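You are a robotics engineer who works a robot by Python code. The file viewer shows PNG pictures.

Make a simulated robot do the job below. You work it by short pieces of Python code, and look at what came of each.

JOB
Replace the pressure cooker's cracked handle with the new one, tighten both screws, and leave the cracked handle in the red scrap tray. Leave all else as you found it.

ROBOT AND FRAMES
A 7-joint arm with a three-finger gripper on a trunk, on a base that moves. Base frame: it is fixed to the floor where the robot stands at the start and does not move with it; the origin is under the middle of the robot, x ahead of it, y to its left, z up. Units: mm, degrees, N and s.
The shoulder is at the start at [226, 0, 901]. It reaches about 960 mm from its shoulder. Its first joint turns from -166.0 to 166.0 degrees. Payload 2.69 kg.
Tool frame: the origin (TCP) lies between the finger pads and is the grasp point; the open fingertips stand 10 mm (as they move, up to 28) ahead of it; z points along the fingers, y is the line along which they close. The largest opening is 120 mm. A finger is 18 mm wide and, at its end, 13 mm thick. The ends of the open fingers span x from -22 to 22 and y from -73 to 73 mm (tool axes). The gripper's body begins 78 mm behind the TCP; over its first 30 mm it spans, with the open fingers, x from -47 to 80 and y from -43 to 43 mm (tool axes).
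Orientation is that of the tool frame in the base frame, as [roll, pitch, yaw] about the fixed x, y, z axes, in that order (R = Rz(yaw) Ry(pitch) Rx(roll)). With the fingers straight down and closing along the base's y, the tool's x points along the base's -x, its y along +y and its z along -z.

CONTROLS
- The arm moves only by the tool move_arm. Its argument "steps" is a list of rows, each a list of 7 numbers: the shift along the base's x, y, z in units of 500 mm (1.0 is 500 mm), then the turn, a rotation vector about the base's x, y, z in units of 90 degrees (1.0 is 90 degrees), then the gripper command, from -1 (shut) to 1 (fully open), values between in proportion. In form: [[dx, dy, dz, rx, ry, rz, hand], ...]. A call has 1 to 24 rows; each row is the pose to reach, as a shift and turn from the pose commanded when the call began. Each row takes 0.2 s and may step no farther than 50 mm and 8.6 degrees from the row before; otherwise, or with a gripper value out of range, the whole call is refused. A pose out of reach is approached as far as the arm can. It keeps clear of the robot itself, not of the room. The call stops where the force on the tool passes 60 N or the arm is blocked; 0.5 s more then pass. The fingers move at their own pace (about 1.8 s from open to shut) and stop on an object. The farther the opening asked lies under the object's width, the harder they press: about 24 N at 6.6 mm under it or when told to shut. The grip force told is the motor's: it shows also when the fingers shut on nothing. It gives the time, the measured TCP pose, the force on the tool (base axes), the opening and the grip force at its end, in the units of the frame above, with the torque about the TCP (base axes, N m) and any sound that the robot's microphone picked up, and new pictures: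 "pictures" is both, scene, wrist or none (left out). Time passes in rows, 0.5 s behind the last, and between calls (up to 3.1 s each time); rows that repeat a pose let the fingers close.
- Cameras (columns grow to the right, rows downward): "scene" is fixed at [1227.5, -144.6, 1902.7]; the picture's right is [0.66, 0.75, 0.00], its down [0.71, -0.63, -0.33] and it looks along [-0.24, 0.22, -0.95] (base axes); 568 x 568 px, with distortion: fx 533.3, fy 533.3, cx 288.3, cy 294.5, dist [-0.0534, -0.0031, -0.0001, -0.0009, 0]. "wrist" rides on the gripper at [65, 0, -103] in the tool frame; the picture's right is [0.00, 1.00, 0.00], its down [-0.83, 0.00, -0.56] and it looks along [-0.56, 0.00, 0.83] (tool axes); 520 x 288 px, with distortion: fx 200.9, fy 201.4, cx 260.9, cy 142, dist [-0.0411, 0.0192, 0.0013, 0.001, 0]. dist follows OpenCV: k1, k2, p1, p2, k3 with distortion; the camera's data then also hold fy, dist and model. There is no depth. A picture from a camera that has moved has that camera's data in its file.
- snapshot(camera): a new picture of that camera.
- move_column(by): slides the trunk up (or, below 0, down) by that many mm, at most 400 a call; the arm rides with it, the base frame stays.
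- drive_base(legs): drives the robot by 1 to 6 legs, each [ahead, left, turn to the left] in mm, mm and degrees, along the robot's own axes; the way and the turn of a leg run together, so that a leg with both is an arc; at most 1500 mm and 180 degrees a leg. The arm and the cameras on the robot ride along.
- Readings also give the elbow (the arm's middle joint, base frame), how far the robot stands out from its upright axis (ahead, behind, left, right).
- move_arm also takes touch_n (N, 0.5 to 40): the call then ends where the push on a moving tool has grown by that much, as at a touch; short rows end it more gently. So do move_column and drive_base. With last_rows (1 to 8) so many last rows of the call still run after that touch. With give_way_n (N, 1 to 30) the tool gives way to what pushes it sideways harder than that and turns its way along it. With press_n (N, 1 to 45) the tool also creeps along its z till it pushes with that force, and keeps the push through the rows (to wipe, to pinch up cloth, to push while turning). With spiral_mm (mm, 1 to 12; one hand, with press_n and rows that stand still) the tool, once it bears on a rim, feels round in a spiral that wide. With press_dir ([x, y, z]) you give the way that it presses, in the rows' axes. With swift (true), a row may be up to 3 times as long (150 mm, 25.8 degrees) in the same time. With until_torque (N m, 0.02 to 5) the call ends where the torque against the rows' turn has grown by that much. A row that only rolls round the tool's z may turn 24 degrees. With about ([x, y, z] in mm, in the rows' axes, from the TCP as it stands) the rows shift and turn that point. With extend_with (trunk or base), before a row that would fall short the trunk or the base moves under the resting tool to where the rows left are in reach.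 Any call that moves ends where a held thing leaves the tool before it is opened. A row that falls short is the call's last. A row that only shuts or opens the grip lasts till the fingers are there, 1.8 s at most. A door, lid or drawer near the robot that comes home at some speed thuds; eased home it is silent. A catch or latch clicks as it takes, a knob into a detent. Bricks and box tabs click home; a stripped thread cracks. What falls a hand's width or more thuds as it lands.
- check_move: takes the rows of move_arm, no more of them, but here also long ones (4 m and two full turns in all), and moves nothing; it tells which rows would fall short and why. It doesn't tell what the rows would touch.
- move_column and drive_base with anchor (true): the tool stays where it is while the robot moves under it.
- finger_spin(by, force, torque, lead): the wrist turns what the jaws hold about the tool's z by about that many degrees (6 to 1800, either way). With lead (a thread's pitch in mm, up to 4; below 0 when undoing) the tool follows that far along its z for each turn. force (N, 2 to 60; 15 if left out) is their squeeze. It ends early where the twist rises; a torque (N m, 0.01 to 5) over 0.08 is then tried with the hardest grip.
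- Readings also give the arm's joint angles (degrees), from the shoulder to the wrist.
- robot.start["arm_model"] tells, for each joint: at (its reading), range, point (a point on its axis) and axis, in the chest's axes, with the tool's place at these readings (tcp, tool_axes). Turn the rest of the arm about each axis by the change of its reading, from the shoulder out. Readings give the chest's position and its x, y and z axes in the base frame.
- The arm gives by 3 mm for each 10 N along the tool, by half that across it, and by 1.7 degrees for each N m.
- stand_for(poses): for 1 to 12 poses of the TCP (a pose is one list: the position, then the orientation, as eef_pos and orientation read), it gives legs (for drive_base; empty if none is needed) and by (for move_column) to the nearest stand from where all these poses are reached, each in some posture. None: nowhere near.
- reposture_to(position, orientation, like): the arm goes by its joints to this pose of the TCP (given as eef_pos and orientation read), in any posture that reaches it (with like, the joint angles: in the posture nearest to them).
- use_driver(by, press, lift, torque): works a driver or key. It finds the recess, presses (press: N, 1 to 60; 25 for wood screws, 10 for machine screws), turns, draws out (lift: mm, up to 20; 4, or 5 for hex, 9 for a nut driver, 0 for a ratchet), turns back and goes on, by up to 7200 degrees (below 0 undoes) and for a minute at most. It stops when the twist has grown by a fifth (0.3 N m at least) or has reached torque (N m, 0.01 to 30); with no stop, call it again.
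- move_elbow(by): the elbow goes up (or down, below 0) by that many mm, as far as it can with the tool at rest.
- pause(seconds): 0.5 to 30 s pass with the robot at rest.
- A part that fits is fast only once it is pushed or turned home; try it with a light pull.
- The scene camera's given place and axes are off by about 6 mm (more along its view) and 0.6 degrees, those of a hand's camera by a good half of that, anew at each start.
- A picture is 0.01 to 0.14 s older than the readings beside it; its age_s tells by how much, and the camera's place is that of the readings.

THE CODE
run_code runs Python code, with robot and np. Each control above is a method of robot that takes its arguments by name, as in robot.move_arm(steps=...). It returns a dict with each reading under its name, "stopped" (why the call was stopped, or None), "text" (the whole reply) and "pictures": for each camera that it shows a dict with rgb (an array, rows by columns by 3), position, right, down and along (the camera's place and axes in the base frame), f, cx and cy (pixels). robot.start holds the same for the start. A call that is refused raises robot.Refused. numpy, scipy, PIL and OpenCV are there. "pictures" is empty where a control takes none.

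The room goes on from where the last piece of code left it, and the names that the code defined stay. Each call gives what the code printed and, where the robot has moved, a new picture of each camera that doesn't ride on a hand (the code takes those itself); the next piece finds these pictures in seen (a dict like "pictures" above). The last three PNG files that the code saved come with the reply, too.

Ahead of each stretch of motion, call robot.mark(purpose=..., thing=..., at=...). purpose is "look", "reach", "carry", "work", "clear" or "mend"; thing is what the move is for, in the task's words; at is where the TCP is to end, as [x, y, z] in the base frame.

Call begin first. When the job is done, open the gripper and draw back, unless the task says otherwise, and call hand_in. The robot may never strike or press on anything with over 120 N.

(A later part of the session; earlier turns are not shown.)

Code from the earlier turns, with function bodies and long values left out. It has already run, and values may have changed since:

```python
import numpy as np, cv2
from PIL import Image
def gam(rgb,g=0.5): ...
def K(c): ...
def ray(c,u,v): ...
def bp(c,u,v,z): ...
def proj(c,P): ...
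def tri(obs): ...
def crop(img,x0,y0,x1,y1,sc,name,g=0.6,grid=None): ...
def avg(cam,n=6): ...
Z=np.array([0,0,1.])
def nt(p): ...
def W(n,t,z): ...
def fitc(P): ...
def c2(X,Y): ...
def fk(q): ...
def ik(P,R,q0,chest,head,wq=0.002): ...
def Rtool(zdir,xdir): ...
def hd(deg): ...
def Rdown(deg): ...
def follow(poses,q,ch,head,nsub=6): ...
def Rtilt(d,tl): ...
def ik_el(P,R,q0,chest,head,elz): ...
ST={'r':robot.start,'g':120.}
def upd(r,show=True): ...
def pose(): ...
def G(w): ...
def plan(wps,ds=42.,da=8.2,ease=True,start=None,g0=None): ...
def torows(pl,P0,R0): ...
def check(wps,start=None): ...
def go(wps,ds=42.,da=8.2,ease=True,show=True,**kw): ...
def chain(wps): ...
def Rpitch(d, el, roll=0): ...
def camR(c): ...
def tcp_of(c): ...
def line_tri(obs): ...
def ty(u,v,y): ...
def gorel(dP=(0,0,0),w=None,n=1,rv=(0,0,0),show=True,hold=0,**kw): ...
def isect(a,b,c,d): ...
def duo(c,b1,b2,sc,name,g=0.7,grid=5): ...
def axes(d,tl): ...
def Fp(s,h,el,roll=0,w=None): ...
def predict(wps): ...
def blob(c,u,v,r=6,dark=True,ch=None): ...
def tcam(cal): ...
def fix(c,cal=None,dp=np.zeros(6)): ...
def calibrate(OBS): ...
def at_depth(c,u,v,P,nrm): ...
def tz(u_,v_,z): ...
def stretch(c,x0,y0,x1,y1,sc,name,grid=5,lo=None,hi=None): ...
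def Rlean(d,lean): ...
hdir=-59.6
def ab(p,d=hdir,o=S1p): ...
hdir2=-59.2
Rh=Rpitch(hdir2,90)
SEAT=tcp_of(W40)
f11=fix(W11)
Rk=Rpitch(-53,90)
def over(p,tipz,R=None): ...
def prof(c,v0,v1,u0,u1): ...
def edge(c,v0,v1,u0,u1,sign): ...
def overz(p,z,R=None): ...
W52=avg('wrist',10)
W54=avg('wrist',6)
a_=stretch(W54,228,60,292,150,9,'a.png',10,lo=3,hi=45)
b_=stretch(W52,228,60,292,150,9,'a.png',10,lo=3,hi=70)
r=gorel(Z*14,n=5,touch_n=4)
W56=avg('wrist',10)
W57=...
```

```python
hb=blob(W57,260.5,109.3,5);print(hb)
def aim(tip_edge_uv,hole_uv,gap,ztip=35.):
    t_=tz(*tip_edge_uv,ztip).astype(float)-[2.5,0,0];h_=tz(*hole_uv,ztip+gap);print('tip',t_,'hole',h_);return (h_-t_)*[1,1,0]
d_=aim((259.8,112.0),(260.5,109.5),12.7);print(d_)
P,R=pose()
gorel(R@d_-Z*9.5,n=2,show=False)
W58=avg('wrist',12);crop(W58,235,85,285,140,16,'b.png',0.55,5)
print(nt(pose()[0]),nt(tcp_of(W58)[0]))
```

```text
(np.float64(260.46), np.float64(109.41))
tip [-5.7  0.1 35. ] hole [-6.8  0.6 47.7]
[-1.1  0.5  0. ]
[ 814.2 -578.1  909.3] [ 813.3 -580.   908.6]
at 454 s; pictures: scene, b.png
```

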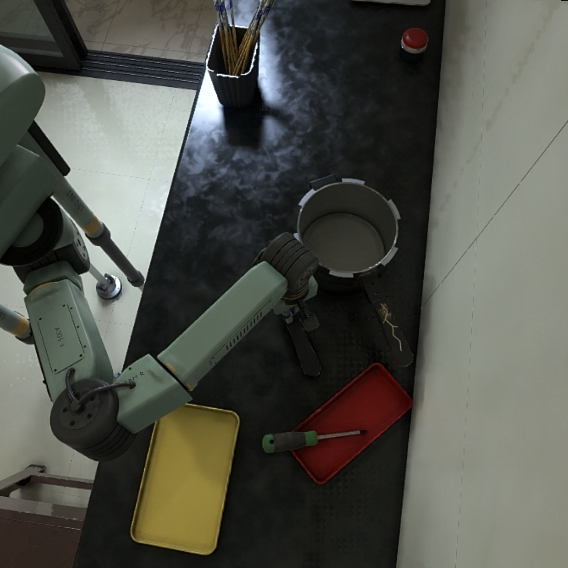

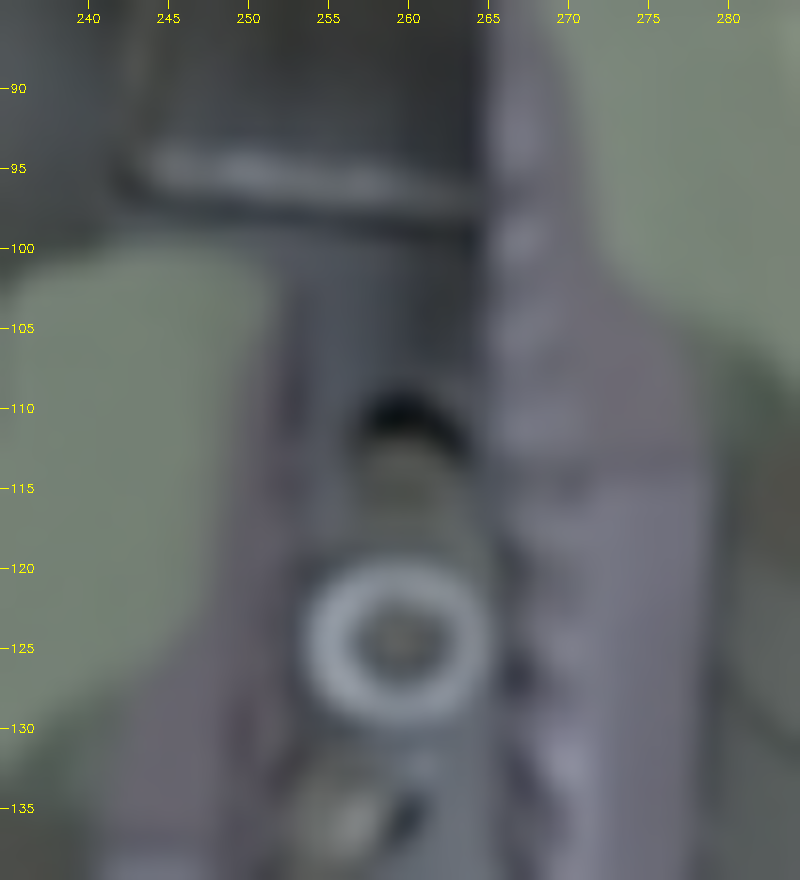

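```python
P,R=pose()
rows=[[*map(float,(R@np.array([0.2,0.35,0])-Z*k)/500),0,0,0,-1] for k in (1,2,3,4,5,6.5,8,9.5,11,12.5)]
r=upd(robot.move_arm(steps=rows,touch_n=1.5))
W59=avg('wrist',12);crop(W59,235,85,285,140,16,'b.png',0.55,5)
print(nt(tcp_of(W59)[0]))
```

```text
t 456.5 stop stopped in row 10: the force on the tool changed by as much as was asked; the commanded pose now lies on the row's line, as far along as the tool got P [ 812.6 -581.3  897.4] z [-0.001  0.001 -1.   ] x [ 0.606 -0.795 -0.002] F [0.2 0.1 0.4] M [-0.01  0.01  0.  ] w 8.9 16.2 q [39.7, 107.6, -85.7, 115.4, -72.3, 86.3, 109.3] el [ 585.2 -860.2 1141.3]
   extra {"joints allow a turn about the tool's z of": [70.0, -280.0], 'stopped in row 10': "the force on the tool changed by as much as was asked; the commanded pose now lies on the row's line, as far along as the tool got"}
[ 813.5 -580.3  896.4]
at 456 s; pictures: scene, b.png
```

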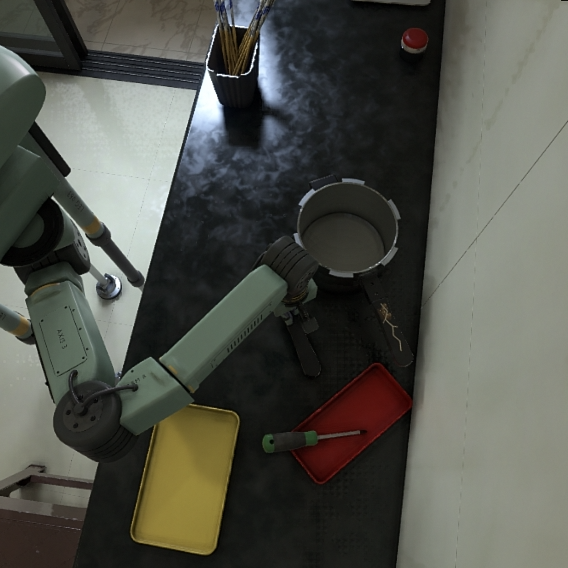

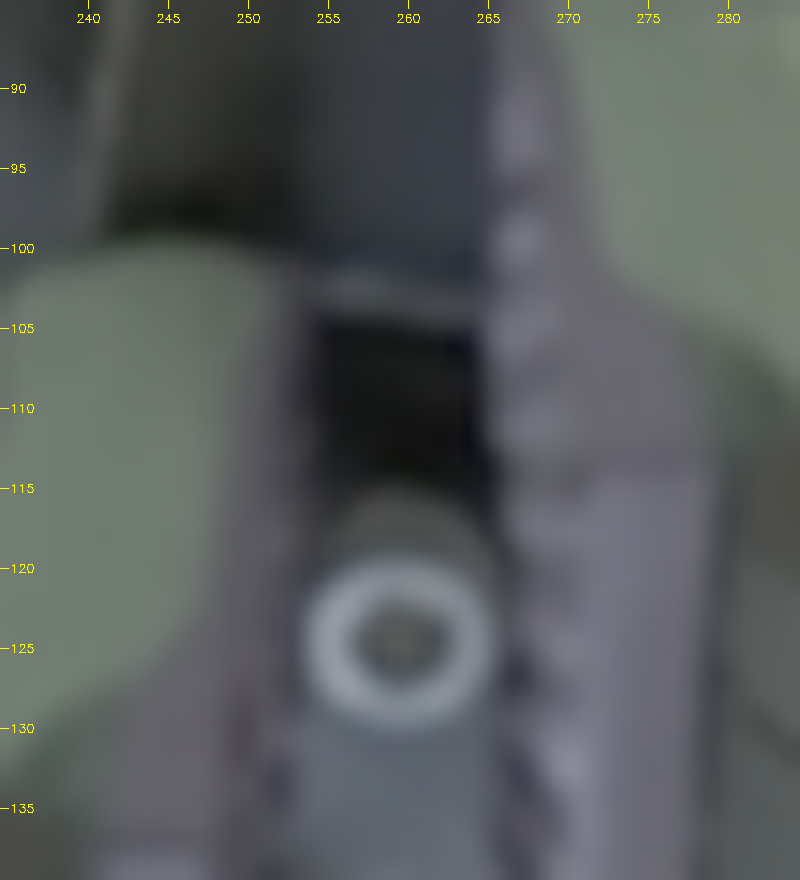

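```python
robot.mark(purpose='clear',thing='inner screw',at=list(pose()[0]+Z*30))
ST['g']=10;gorel(Z*0.5,w=17,n=2,hold=1)
W60=avg('wrist',10);crop(W60,225,85,295,165,12,'a.png',0.55,10)
P,R=pose();Ps,Rs_=SEAT
robot.mark(purpose='reach',thing='cracked handle',at=list(Ps))
go([(P+Z*30,Rk,22),(W(860,-595,1005),Rpitch(-56,90),36),(W(950,-575,1022),Rh,44),(Ps+Z*36+hd(hdir)*8,Rh,44),(Ps+Z*9,Rh,44)],ds=36)
W61=avg('wrist',8);crop(W61,200,70,330,210,7,'b.png',0.55,10);print(ab(tcp_of(W61)[0]),ab(pose()[0]))
```

```text
t 457.4 stop None P [ 813.2 -579.   898.9] z [-0.001  0.001 -1.   ] x [ 0.605 -0.797 -0.002] F [-0.8 -1.4 -0.1] M [-0.    0.03  0.01] w 17.3 0.1 q [39.6, 107.6, -85.6, 115.4, -72.2, 86.3, 109.4] el [ 586.6 -863.8 1144.8]
   extra {"joints allow a turn about the tool's z of": [70.0, -280.0]}
t 460.0 stop None P [ 970.2 -545.5  974.9] z [-0. -0. -1.] x [ 0.506 -0.863  0.   ] F [ 0.4 -0.1 -0.4] M [0.01 0.02 0.01] w 43.3 0.1 q [15.5, 110.9, -90.2, 74.1, -69.8, 95.5, 99.7] el [ 677.4 -749.4 1165.6]
   extra {"joints allow a turn about the tool's z of": [70.0, -270.0]}
[ 21.4  -2.  972.1] [ 21.8  -0.9 974.9]
at 460 s; pictures: scene, a.png, b.png
```

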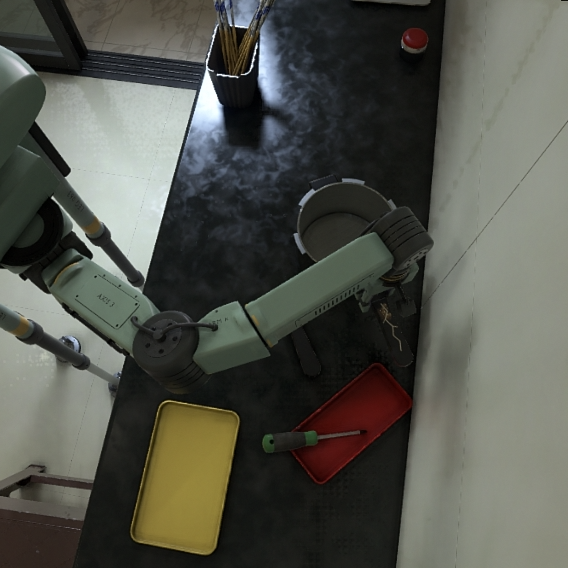

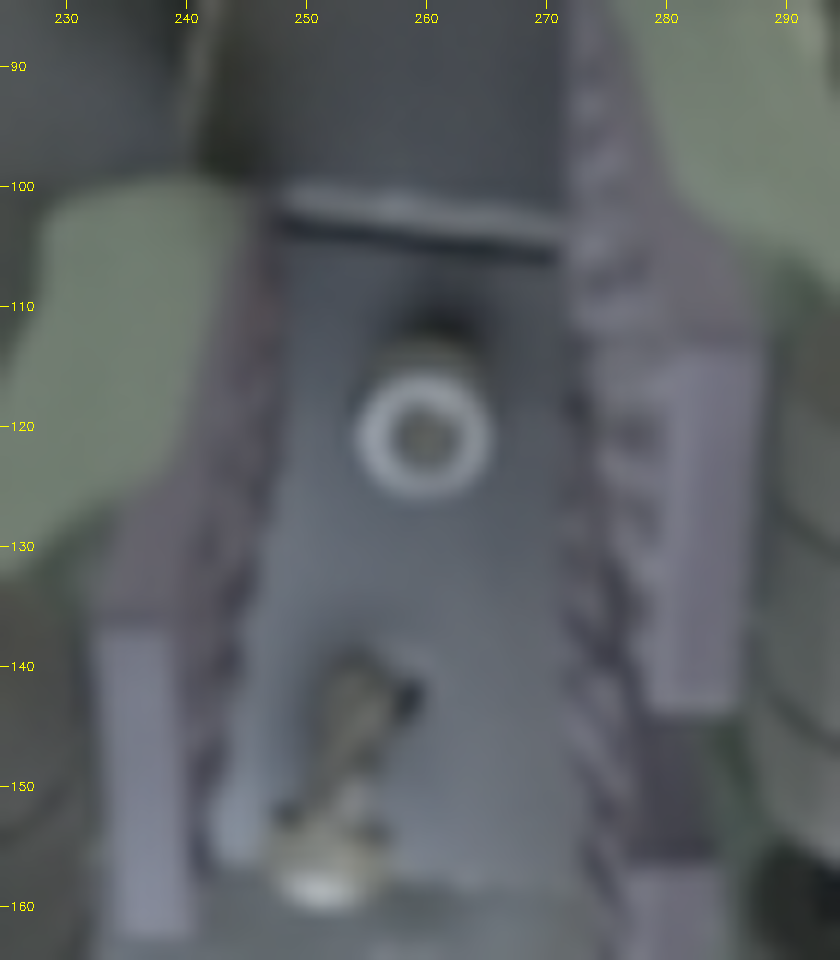

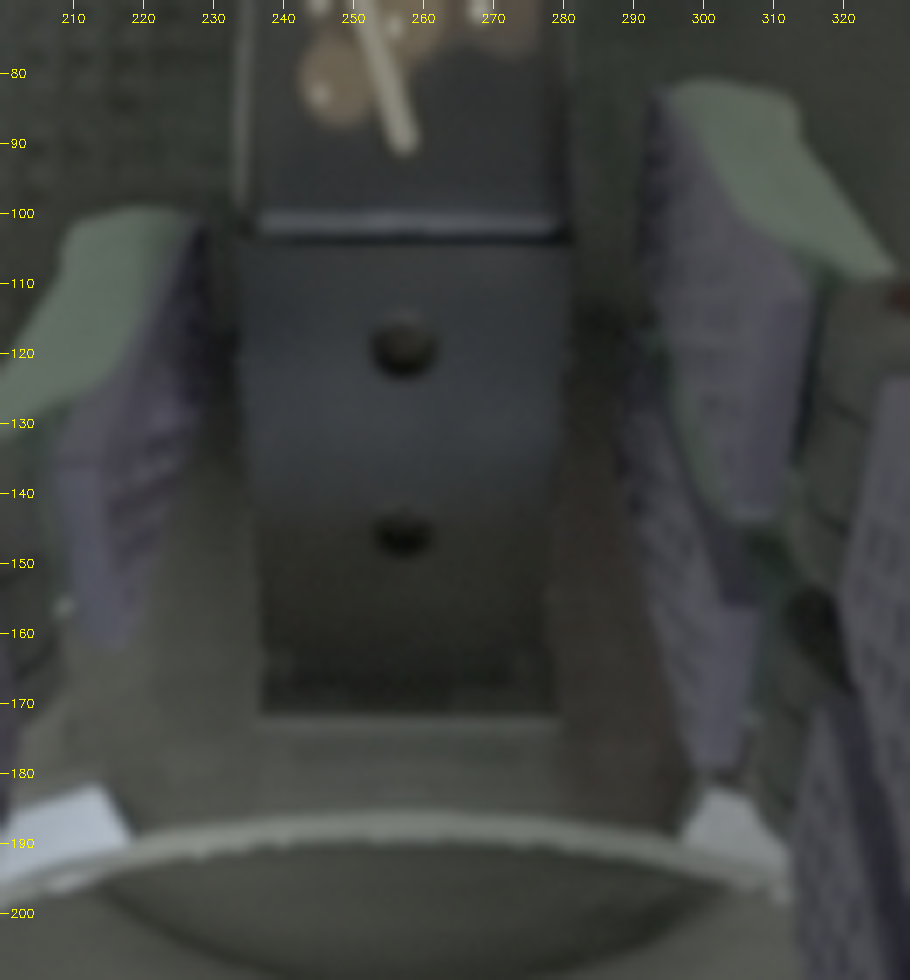

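```python
P,R=pose()
gorel(R@np.array([-0.8,-1.6,0])-Z*1.8,w=38,n=1,show=False)
gorel(w=0,n=1,hold=1)
W62=avg('wrist',10);SEAT2=((tcp_of(W62)[0]+pose()[0])/2,pose()[1]);print(ab(SEAT2[0]))
robot.mark(purpose='work',thing='cracked handle',at=list(SEAT2[0]+hd(hdir2)*44))
r=gorel(hd(hdir2)*24,n=8,touch_n=4)
print(ab(pose()[0]))
W63=avg('wrist',10);crop(W62,200,70,330,210,7,'a.png',0.55,10);crop(W63,200,70,330,225,7,'b.png',0.55,10)
```

```text
t 461.8 stop None P [ 970.8 -543.2  971.8] z [-0. -0. -1.] x [ 0.506 -0.863  0.   ] F [-0.6 -0.9  0.3] M [-0.01  0.02  0.03] w 31.9 24.3 q [15.2, 110.7, -90.4, 74.0, -69.9, 95.3, 99.8] el [ 674.9 -750.2 1161. ]
   extra {'mean force': [0.11, -0.28, -0.17], "joints allow a turn about the tool's z of": [70.0, -270.0]}
[ 20.3   0.8 971.7]
t 463.8 stop None P [ 983.2 -564.4  968.9] z [-0.002  0.003 -1.   ] x [ 0.506 -0.863 -0.003] F [-1.   0.5 -0.5] M [ 0.09  0.08 -0.02] w 31.9 23.7 q [15.5, 110.2, -90.9, 70.5, -70.4, 95.8, 96.1] el [ 677.1 -749.8 1158.1]
   extra {"joints allow a turn about the tool's z of": [80.0, -270.0]}
[ 44.6   0.7 968.9]
at 464 s; pictures: scene, a.png, b.png
```

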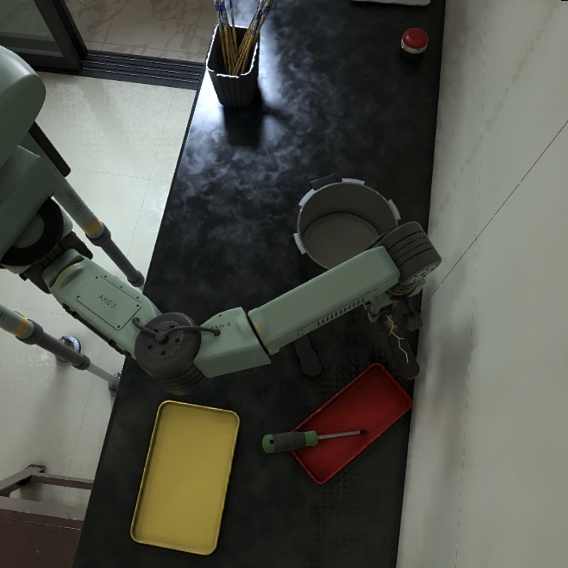

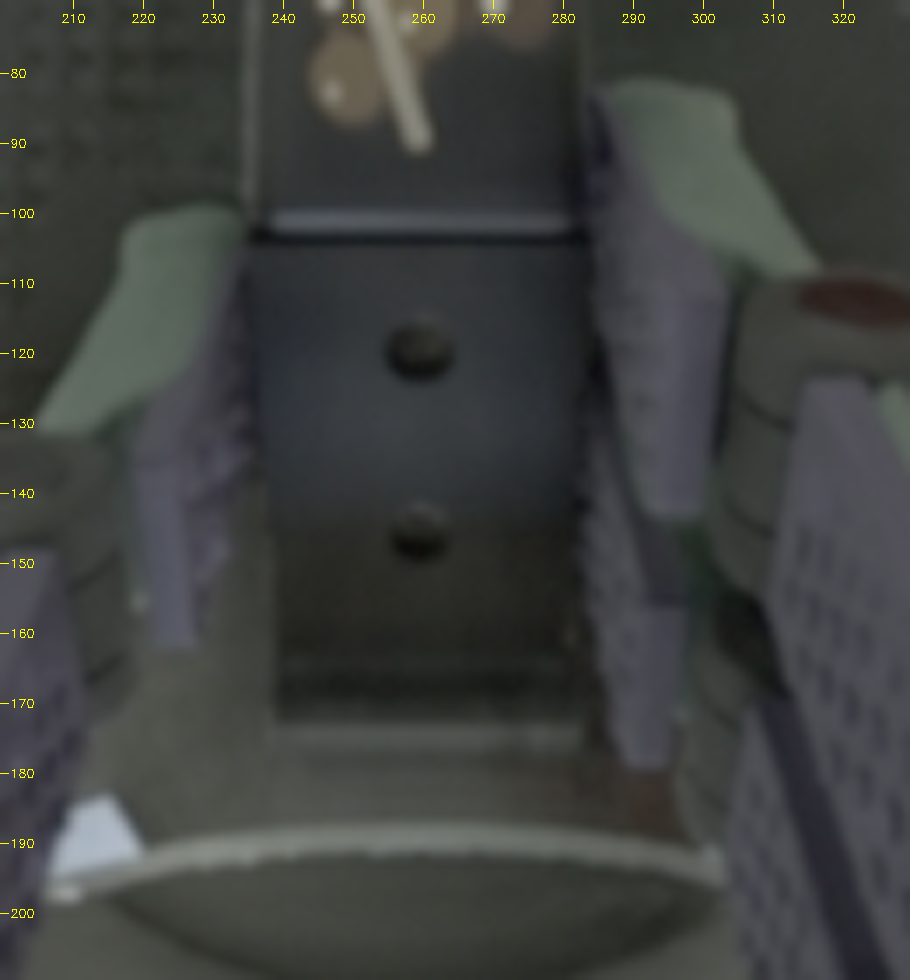

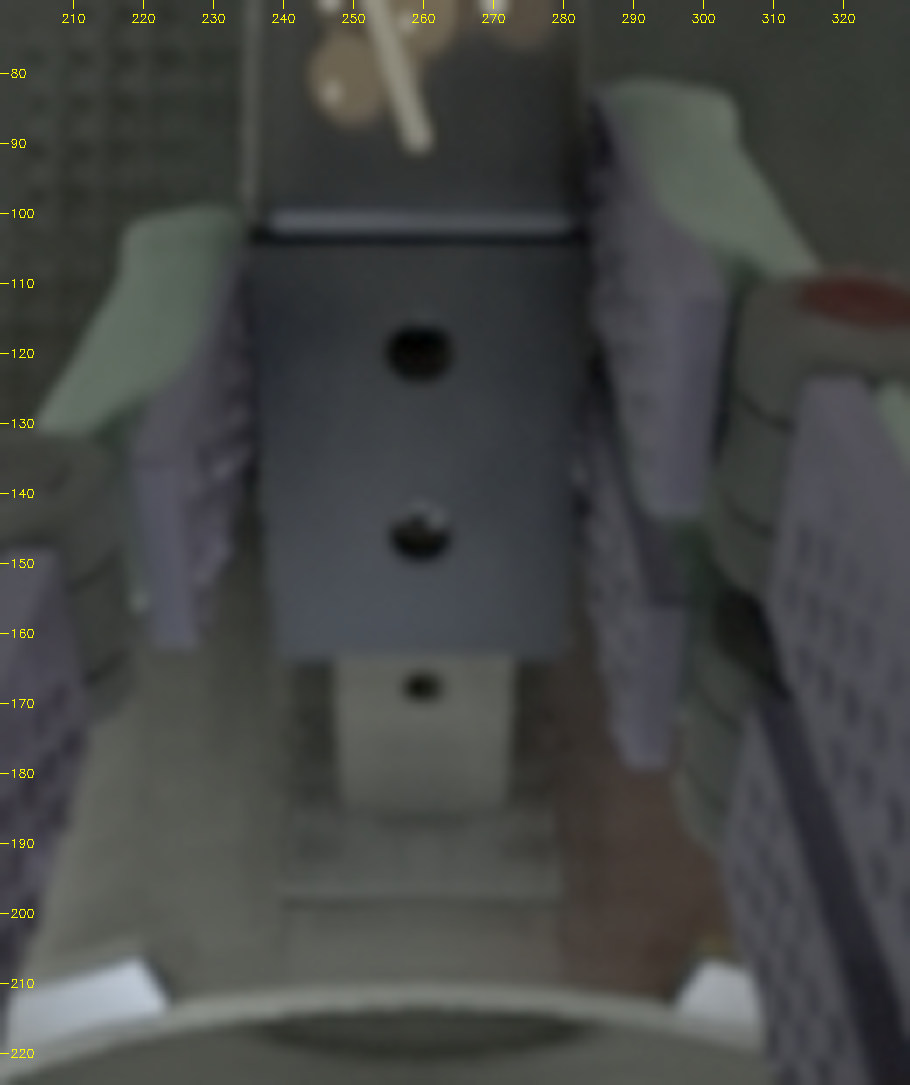

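```python
S=avg('scene',4);Wc=avg('wrist',4)
crop(S,0,0,568,568,2,'s.png',0.7,50)
crop(Wc,0,0,520,288,2,'w.png',0.7,20)
stretch(Wc,200,60,320,200,7,'w2.png',10)
print(nt(pose()[0]),ab(pose()[0]))
```

```text
[ 983.2 -564.4  968.9] [ 44.6   0.7 968.9]
at 464 s; pictures: s.png, w.png, w2.png
```

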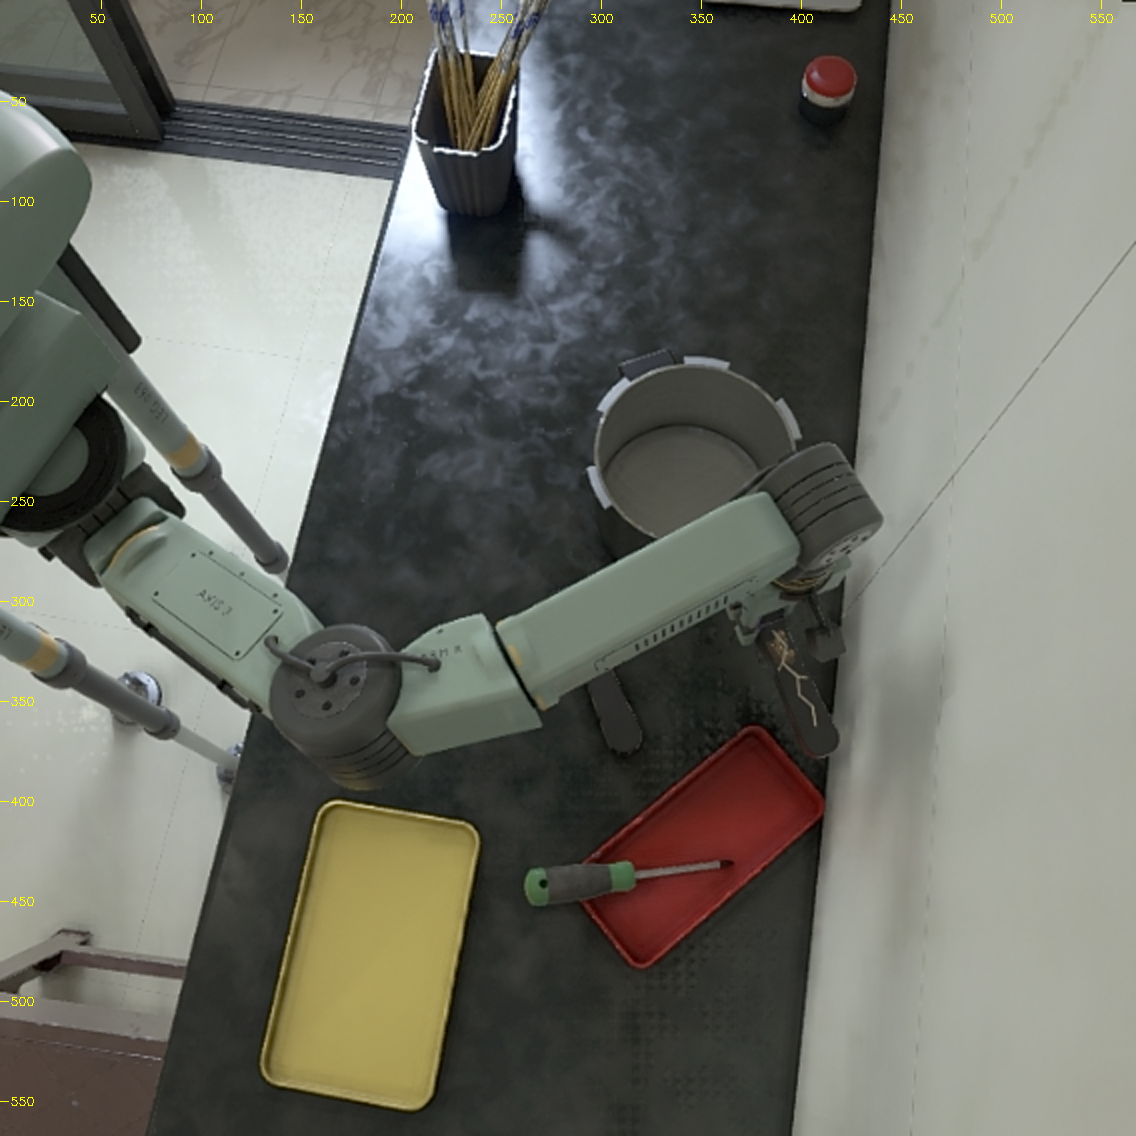

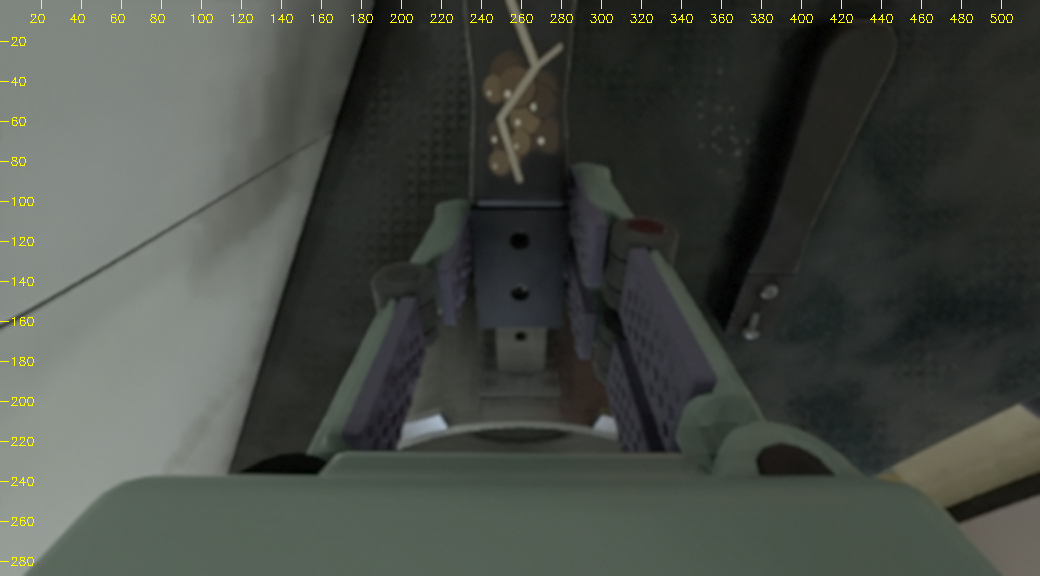

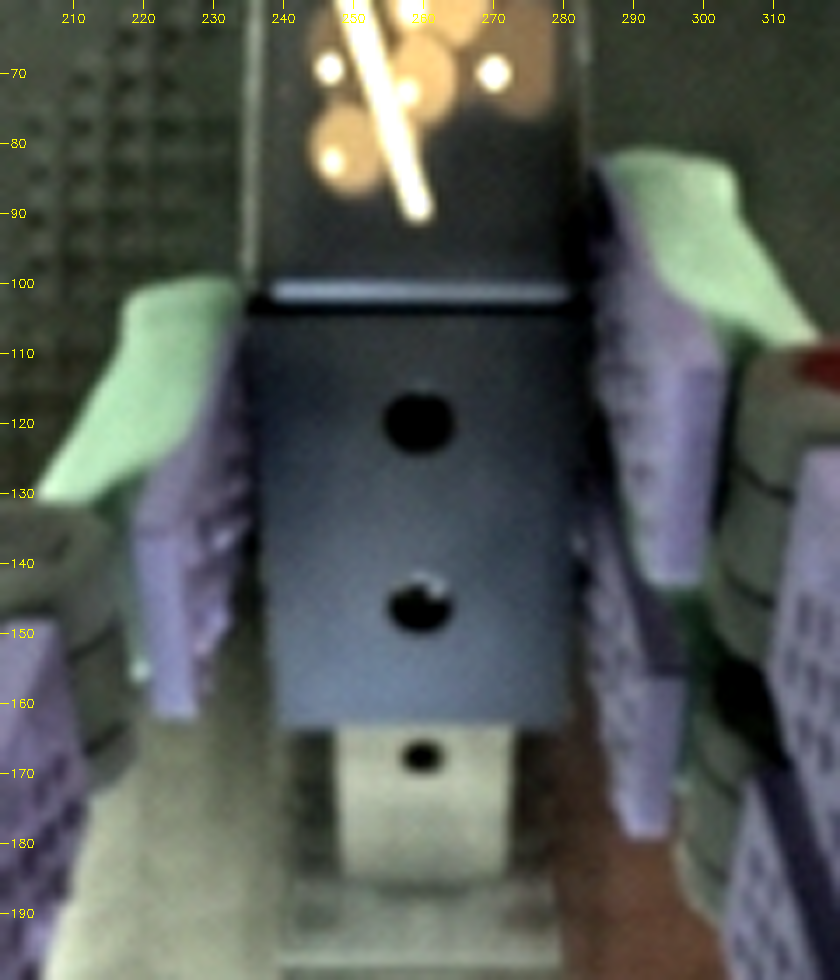

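```python
stretch(S,370,290,440,400,9,'s2.png',10)
for uv,z in [((410,378),960),((418.5,368),960),((403,372),960),((411,420),850),((424,290),850),((400,540),850)]:
    print(uv,nt(bp(S,*uv,z)))
c=fix(Wc)
for uv in [(186,2),(150,130),(116,236)]:
    print('wall base',nt(bp(c,*uv,850)))
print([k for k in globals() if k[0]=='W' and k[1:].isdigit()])
```

```text
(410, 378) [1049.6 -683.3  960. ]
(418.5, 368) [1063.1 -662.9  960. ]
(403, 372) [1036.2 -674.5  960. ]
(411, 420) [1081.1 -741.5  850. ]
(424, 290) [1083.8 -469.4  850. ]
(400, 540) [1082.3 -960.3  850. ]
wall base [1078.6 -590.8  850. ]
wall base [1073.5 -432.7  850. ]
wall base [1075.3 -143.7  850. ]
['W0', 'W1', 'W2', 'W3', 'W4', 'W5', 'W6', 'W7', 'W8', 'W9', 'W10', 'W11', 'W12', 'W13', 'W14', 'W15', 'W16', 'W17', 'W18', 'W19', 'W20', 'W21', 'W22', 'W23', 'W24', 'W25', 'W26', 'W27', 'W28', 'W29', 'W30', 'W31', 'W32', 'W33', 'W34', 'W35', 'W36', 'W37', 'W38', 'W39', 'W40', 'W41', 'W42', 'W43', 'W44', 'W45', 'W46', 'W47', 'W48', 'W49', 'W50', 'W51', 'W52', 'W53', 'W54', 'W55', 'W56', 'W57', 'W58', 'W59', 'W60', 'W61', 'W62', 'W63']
at 464 s; pictures: s2.png
```

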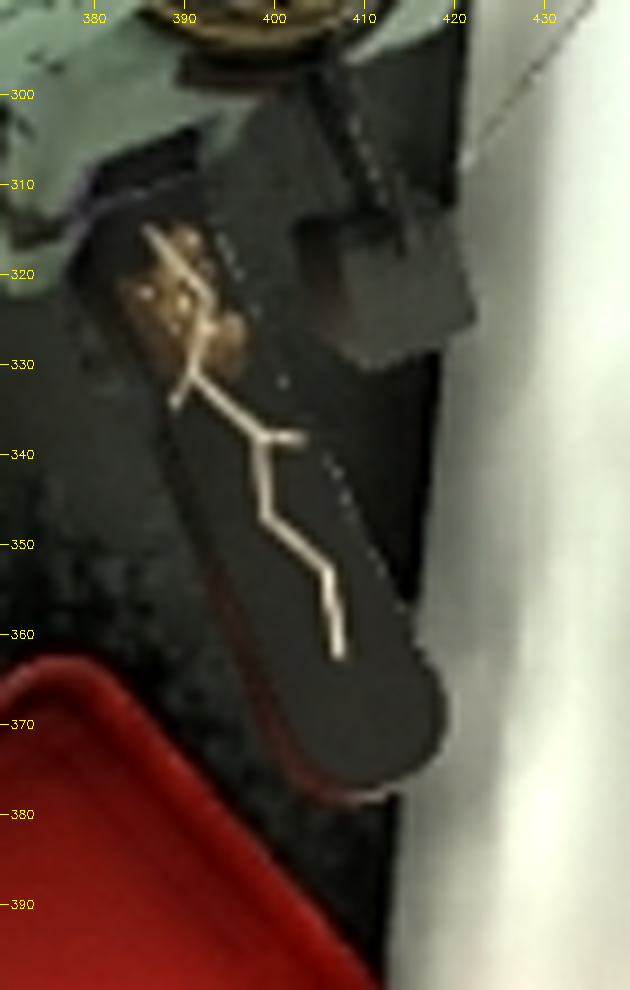

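```python
P,R=pose()
robot.mark(purpose="work",thing="cracked handle",at=list(map(float,P+22*hd(hdir2))))
r=gorel(22*hd(hdir2),n=3,touch_n=10)
print(ab(pose()[0]))
W64=avg('wrist',5)
print(ab(tcp_of(W64)[0]))
stretch(W64,200,80,320,220,7,'w2.png',10)
```

```text
t 465.6 stop None P [ 992.6 -583.1  970.5] z [-0.001  0.002 -1.   ] x [ 0.506 -0.863 -0.002] F [-0.6  0.7  0.1] M [0.07 0.04 0.02] w 31.9 23.9 q [15.6, 109.8, -91.3, 67.5, -71.0, 96.3, 92.9] el [ 672.1 -748.5 1158.7]
   extra {"joints allow a turn about the tool's z of": [80.0, -260.0]}
[ 65.4  -0.7 970.5]
[ 66.   -0.1 970.4]
at 466 s; pictures: scene, w2.png
```

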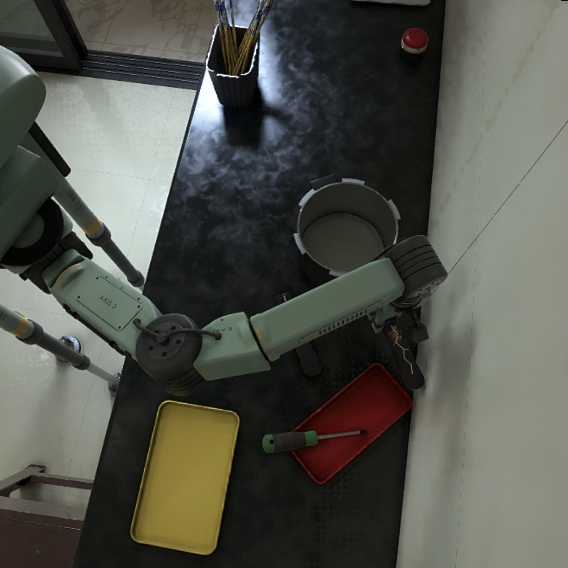

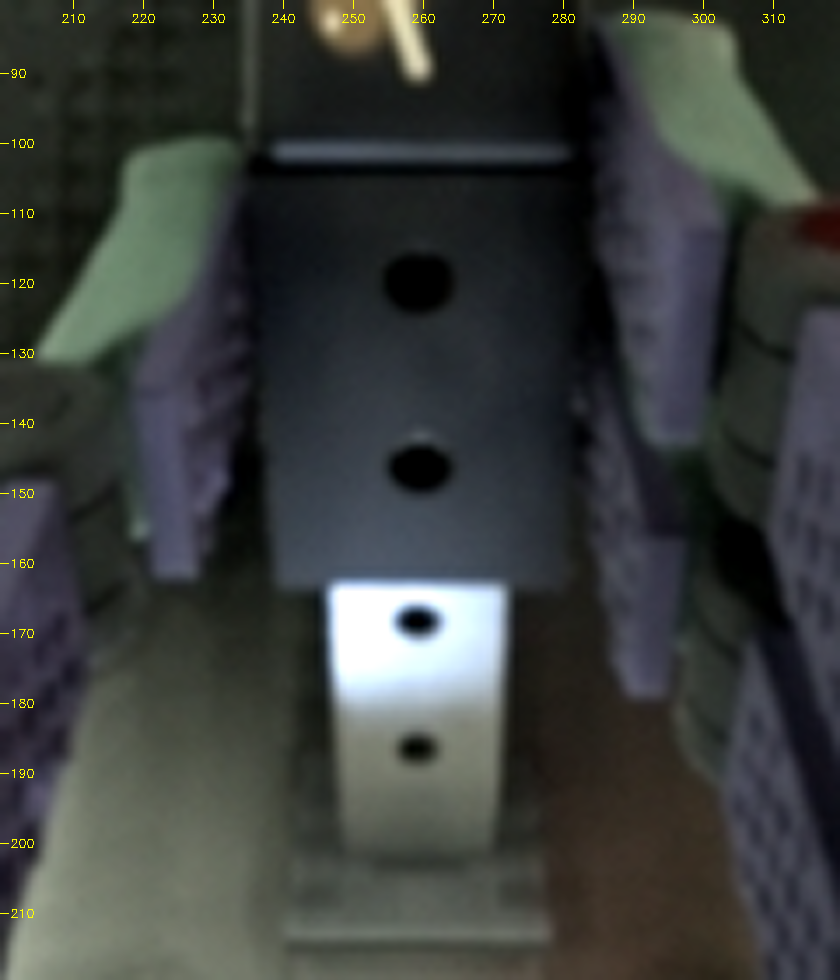

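```python
P,R=pose()
robot.mark(purpose="work",thing="cracked handle",at=list(map(float,P+6*hd(hdir2))))
r=gorel(6*hd(hdir2),n=2,touch_n=4)
print(ab(pose()[0]))
W65=avg('wrist',5)
print(ab(tcp_of(W65)[0]))
stretch(W65,200,80,320,220,7,'w2.png',10)
S=avg('scene',4);stretch(S,380,300,450,410,9,'s2.png',10)
```

```text
t 466.4 stop None P [ 997.1 -587.6  970.9] z [-0.002  0.003 -1.   ] x [ 0.506 -0.863 -0.003] F [0.2 0.2 0. ] M [0.05 0.05 0.  ] w 31.9 23.3 q [15.4, 109.7, -91.5, 66.3, -71.2, 96.5, 92.0] el [ 678.2 -754.3 1154.5]
   extra {"joints allow a turn about the tool's z of": [80.0, -260.0]}
[ 71.6   1.  970.9]
[ 71.9   1.4 971.2]
at 466 s; pictures: scene, w2.png, s2.png
```

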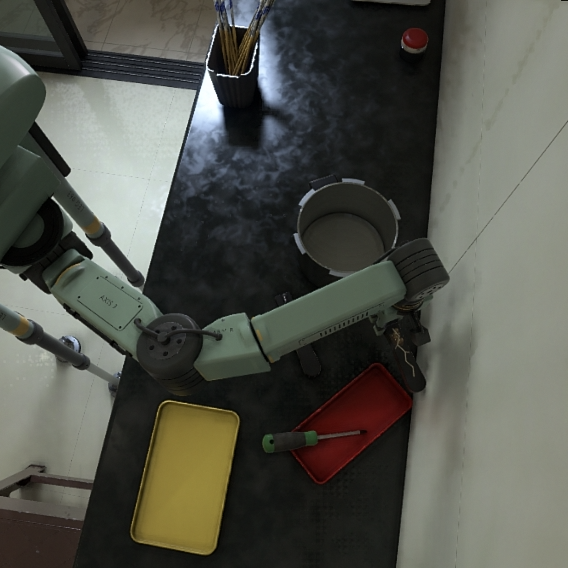

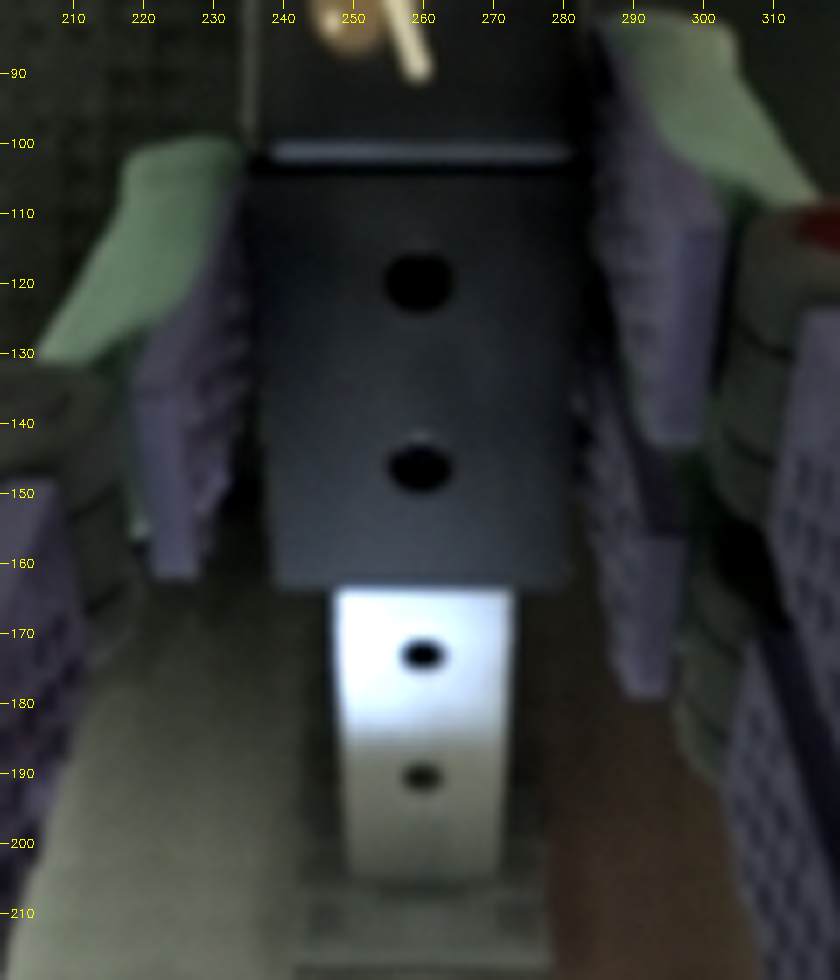

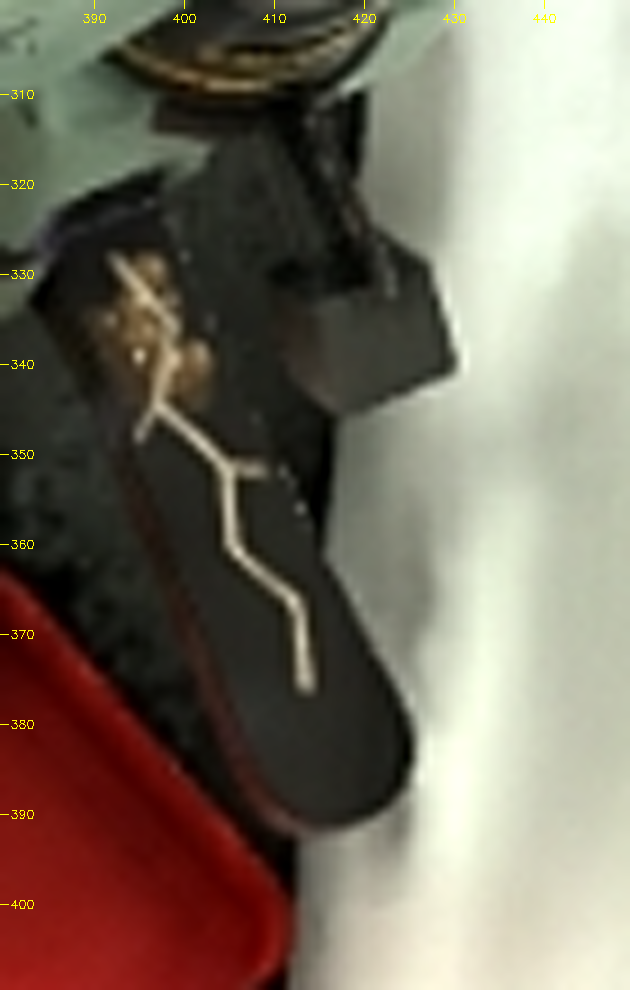

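```python
for zt in (12.2,):
    print('sleeve: seam',tz(259.5,103.5,zt),'h1',tz(259.5,119.7,zt),'h2',tz(259.5,146.3,zt),'face',tz(259.5,163.5,zt),'w',tz(238.3,160,zt),tz(280.7,160,zt))
for zt in (14,16,18,20):
    print(zt,'end',tz(260,164,zt),'outer',tz(260,173,zt),'inner',tz(260,190.7,zt),'root',tz(260,205,zt),'w',tz(247.2,166,zt),tz(272.8,166,zt))
for nm,c in (('63',W63),('64',W64),('65',W65),('62',W62)):
    print(nm,ab(tcp_of(c)[0]))
im=W65['rgb'].mean(2);print(np.round(im[158:170,252:256].mean(1)))
im=W64['rgb'].mean(2);print(np.round(im[158:170,252:256].mean(1)))
print(nt(bp(S,425.3,382,960)))
```

```text
sleeve: seam [13.3  0.  12.2] h1 [ 2.   0.  12.2] h2 [-19.2  -0.   12.2] face [-35.1  -0.   12.2] w [-31.7 -15.9  12.2] [-31.6  15.8  12.2]
14 end [-37.    0.3  14. ] outer [-46.3   0.3  14. ] inner [-66.4   0.3  14. ] root [-84.9   0.3  14. ] w [-39.1  -9.6  14. ] [-39.   10.3  14. ]
16 end [-38.7   0.3  16. ] outer [-48.1   0.3  16. ] inner [-68.6   0.3  16. ] root [-87.4   0.3  16. ] w [-40.8  -9.8  16. ] [-40.7  10.4  16. ]
18 end [-40.4   0.3  18. ] outer [-49.9   0.3  18. ] inner [-70.7   0.3  18. ] root [-89.9   0.3  18. ] w [-42.5 -10.   18. ] [-42.4  10.6  18. ]
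20 end [-42.    0.3  20. ] outer [-51.7   0.3  20. ] inner [-72.9   0.3  20. ] root [-92.3   0.2  20. ] w [-44.2 -10.2  20. ] [-44.1  10.7  20. ]
63 [ 46.2  -0.3 970.5]
64 [ 66.   -0.1 970.4]
65 [ 71.9   1.4 971.2]
62 [ 20.6   0.7 971.6]
[ 34.  35.  35.  36.  35.  46.  82. 113. 123. 124. 126. 128.]
[ 36.  36.  37.  37.  45.  76. 110. 121. 122. 120. 117. 117.]
[1077.3 -686.1  960. ]
at 466 s; pictures: none, as the robot has not moved
```

```python
REF65=tcp_of(W65)
Fnew=W(798.5,-557.5,869)+15.9*hd(120.8)
Ro=Rpitch(-149.2,90)
Pold=Fnew+22.55*hd(120.8)+28.1*hd(-149.2);Pold[2]=881.2
print(nt(Pold))
P,R=pose()
wps=[(P+25*hd(-149.2)+[0,0,12],Rh,0),(W(880,-585,990),Rpitch(-95,90),0),(Pold+4*hd(120.8)+[0,0,70],Rpitch(-145,90),0),(Pold+4*hd(120.8)+[0,0,28],Ro,0)]
print(chain(wps+[(Pold,Ro)]))
predict(wps)
stretch(W60,220,70,320,170,9,'w2.png',10);print(nt(tcp_of(W60)[0]))
stretch(W52,220,70,320,170,9,'w3.png',10);print(nt(tcp_of(W52)[0]))
```

```text
[ 754.7 -538.9  881.2]
would fall short: row 3, 4, 5 (row 3: joint 2, 7 at its end (1 is at the shoulder); short by 67.0 mm and 24.0 degrees; another posture of the arm reaches the last pose; with extend_with the robot looks for a place from which the rows are in reach)
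[ 19. 111. -90.  71. -70.  97.  93.] el [ 666.2 -767.6 1162.6] wr [ 981.3 -598.2 1216.2]
[ 23. 112. -89.  77. -68.  96. 102.] el [ 649.4 -785.8 1171.7] wr [ 957.4 -602.7 1220.9]
[ 26. 114. -88.  83. -67.  95. 112.] el [ 635.8 -797.4 1180.1] wr [ 936.6 -601.1 1223.1]
[ 29. 115. -87.  88. -65.  93. 122.] el [ 623.4 -805.6 1188.8] wr [ 916.3 -596.4 1224.5]
[ 31. 117. -87.  92. -63.  92. 131.] el [ 611.8 -811.5 1198. ] wr [ 896.5 -590.1 1225.2]
[ 33. 118. -86.  97. -61.  90. 141.] el [ 599.9 -816.1 1207.5] wr [ 876.8 -584.  1225.4]
[ 36. 120. -85. 102. -59.  88. 151.] el [ 586.7 -820.1 1218.1] wr [ 853.9 -576.4 1224.3]
[ 38. 122. -84. 107. -58.  86. 161.] el [ 572.8 -822.7 1229.6] wr [ 828.4 -566.8 1221.5]
[ 40. 124. -83. 112. -56.  83. 172.] el [ 560.5 -824.3 1239.2] wr [ 802.9 -556.8 1216.6]
[ 43. 124. -83. 117. -52.  78. 172.] el [ 550.4 -831.8 1238.9] wr [ 785.3 -559.9 1197.1]
[ 45. 124. -84. 121. -49.  71. 172.] el [ 539.8 -839.  1238.6] wr [ 768.9 -565.6 1178.6]
[ 47. 124. -85. 125. -46.  64. 172.] el [ 530.4 -845.2 1238. ] wr [ 756.7 -573.7 1160.9]
[ 46. 124. -91. 128. -44.  55. 172.] el [ 535.7 -844.2 1235.3] wr [ 749.8 -574.7 1124. ]
[ 45. 124. -95. 129. -43.  51. 172.] el [ 543.6 -840.8 1233.3] wr [ 746.5 -572.  1101.3]
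[ 812.8 -578.8  897.2]
[ 803.8 -563.   906.6]
at 466 s; pictures: scene, w2.png, w3.png
```

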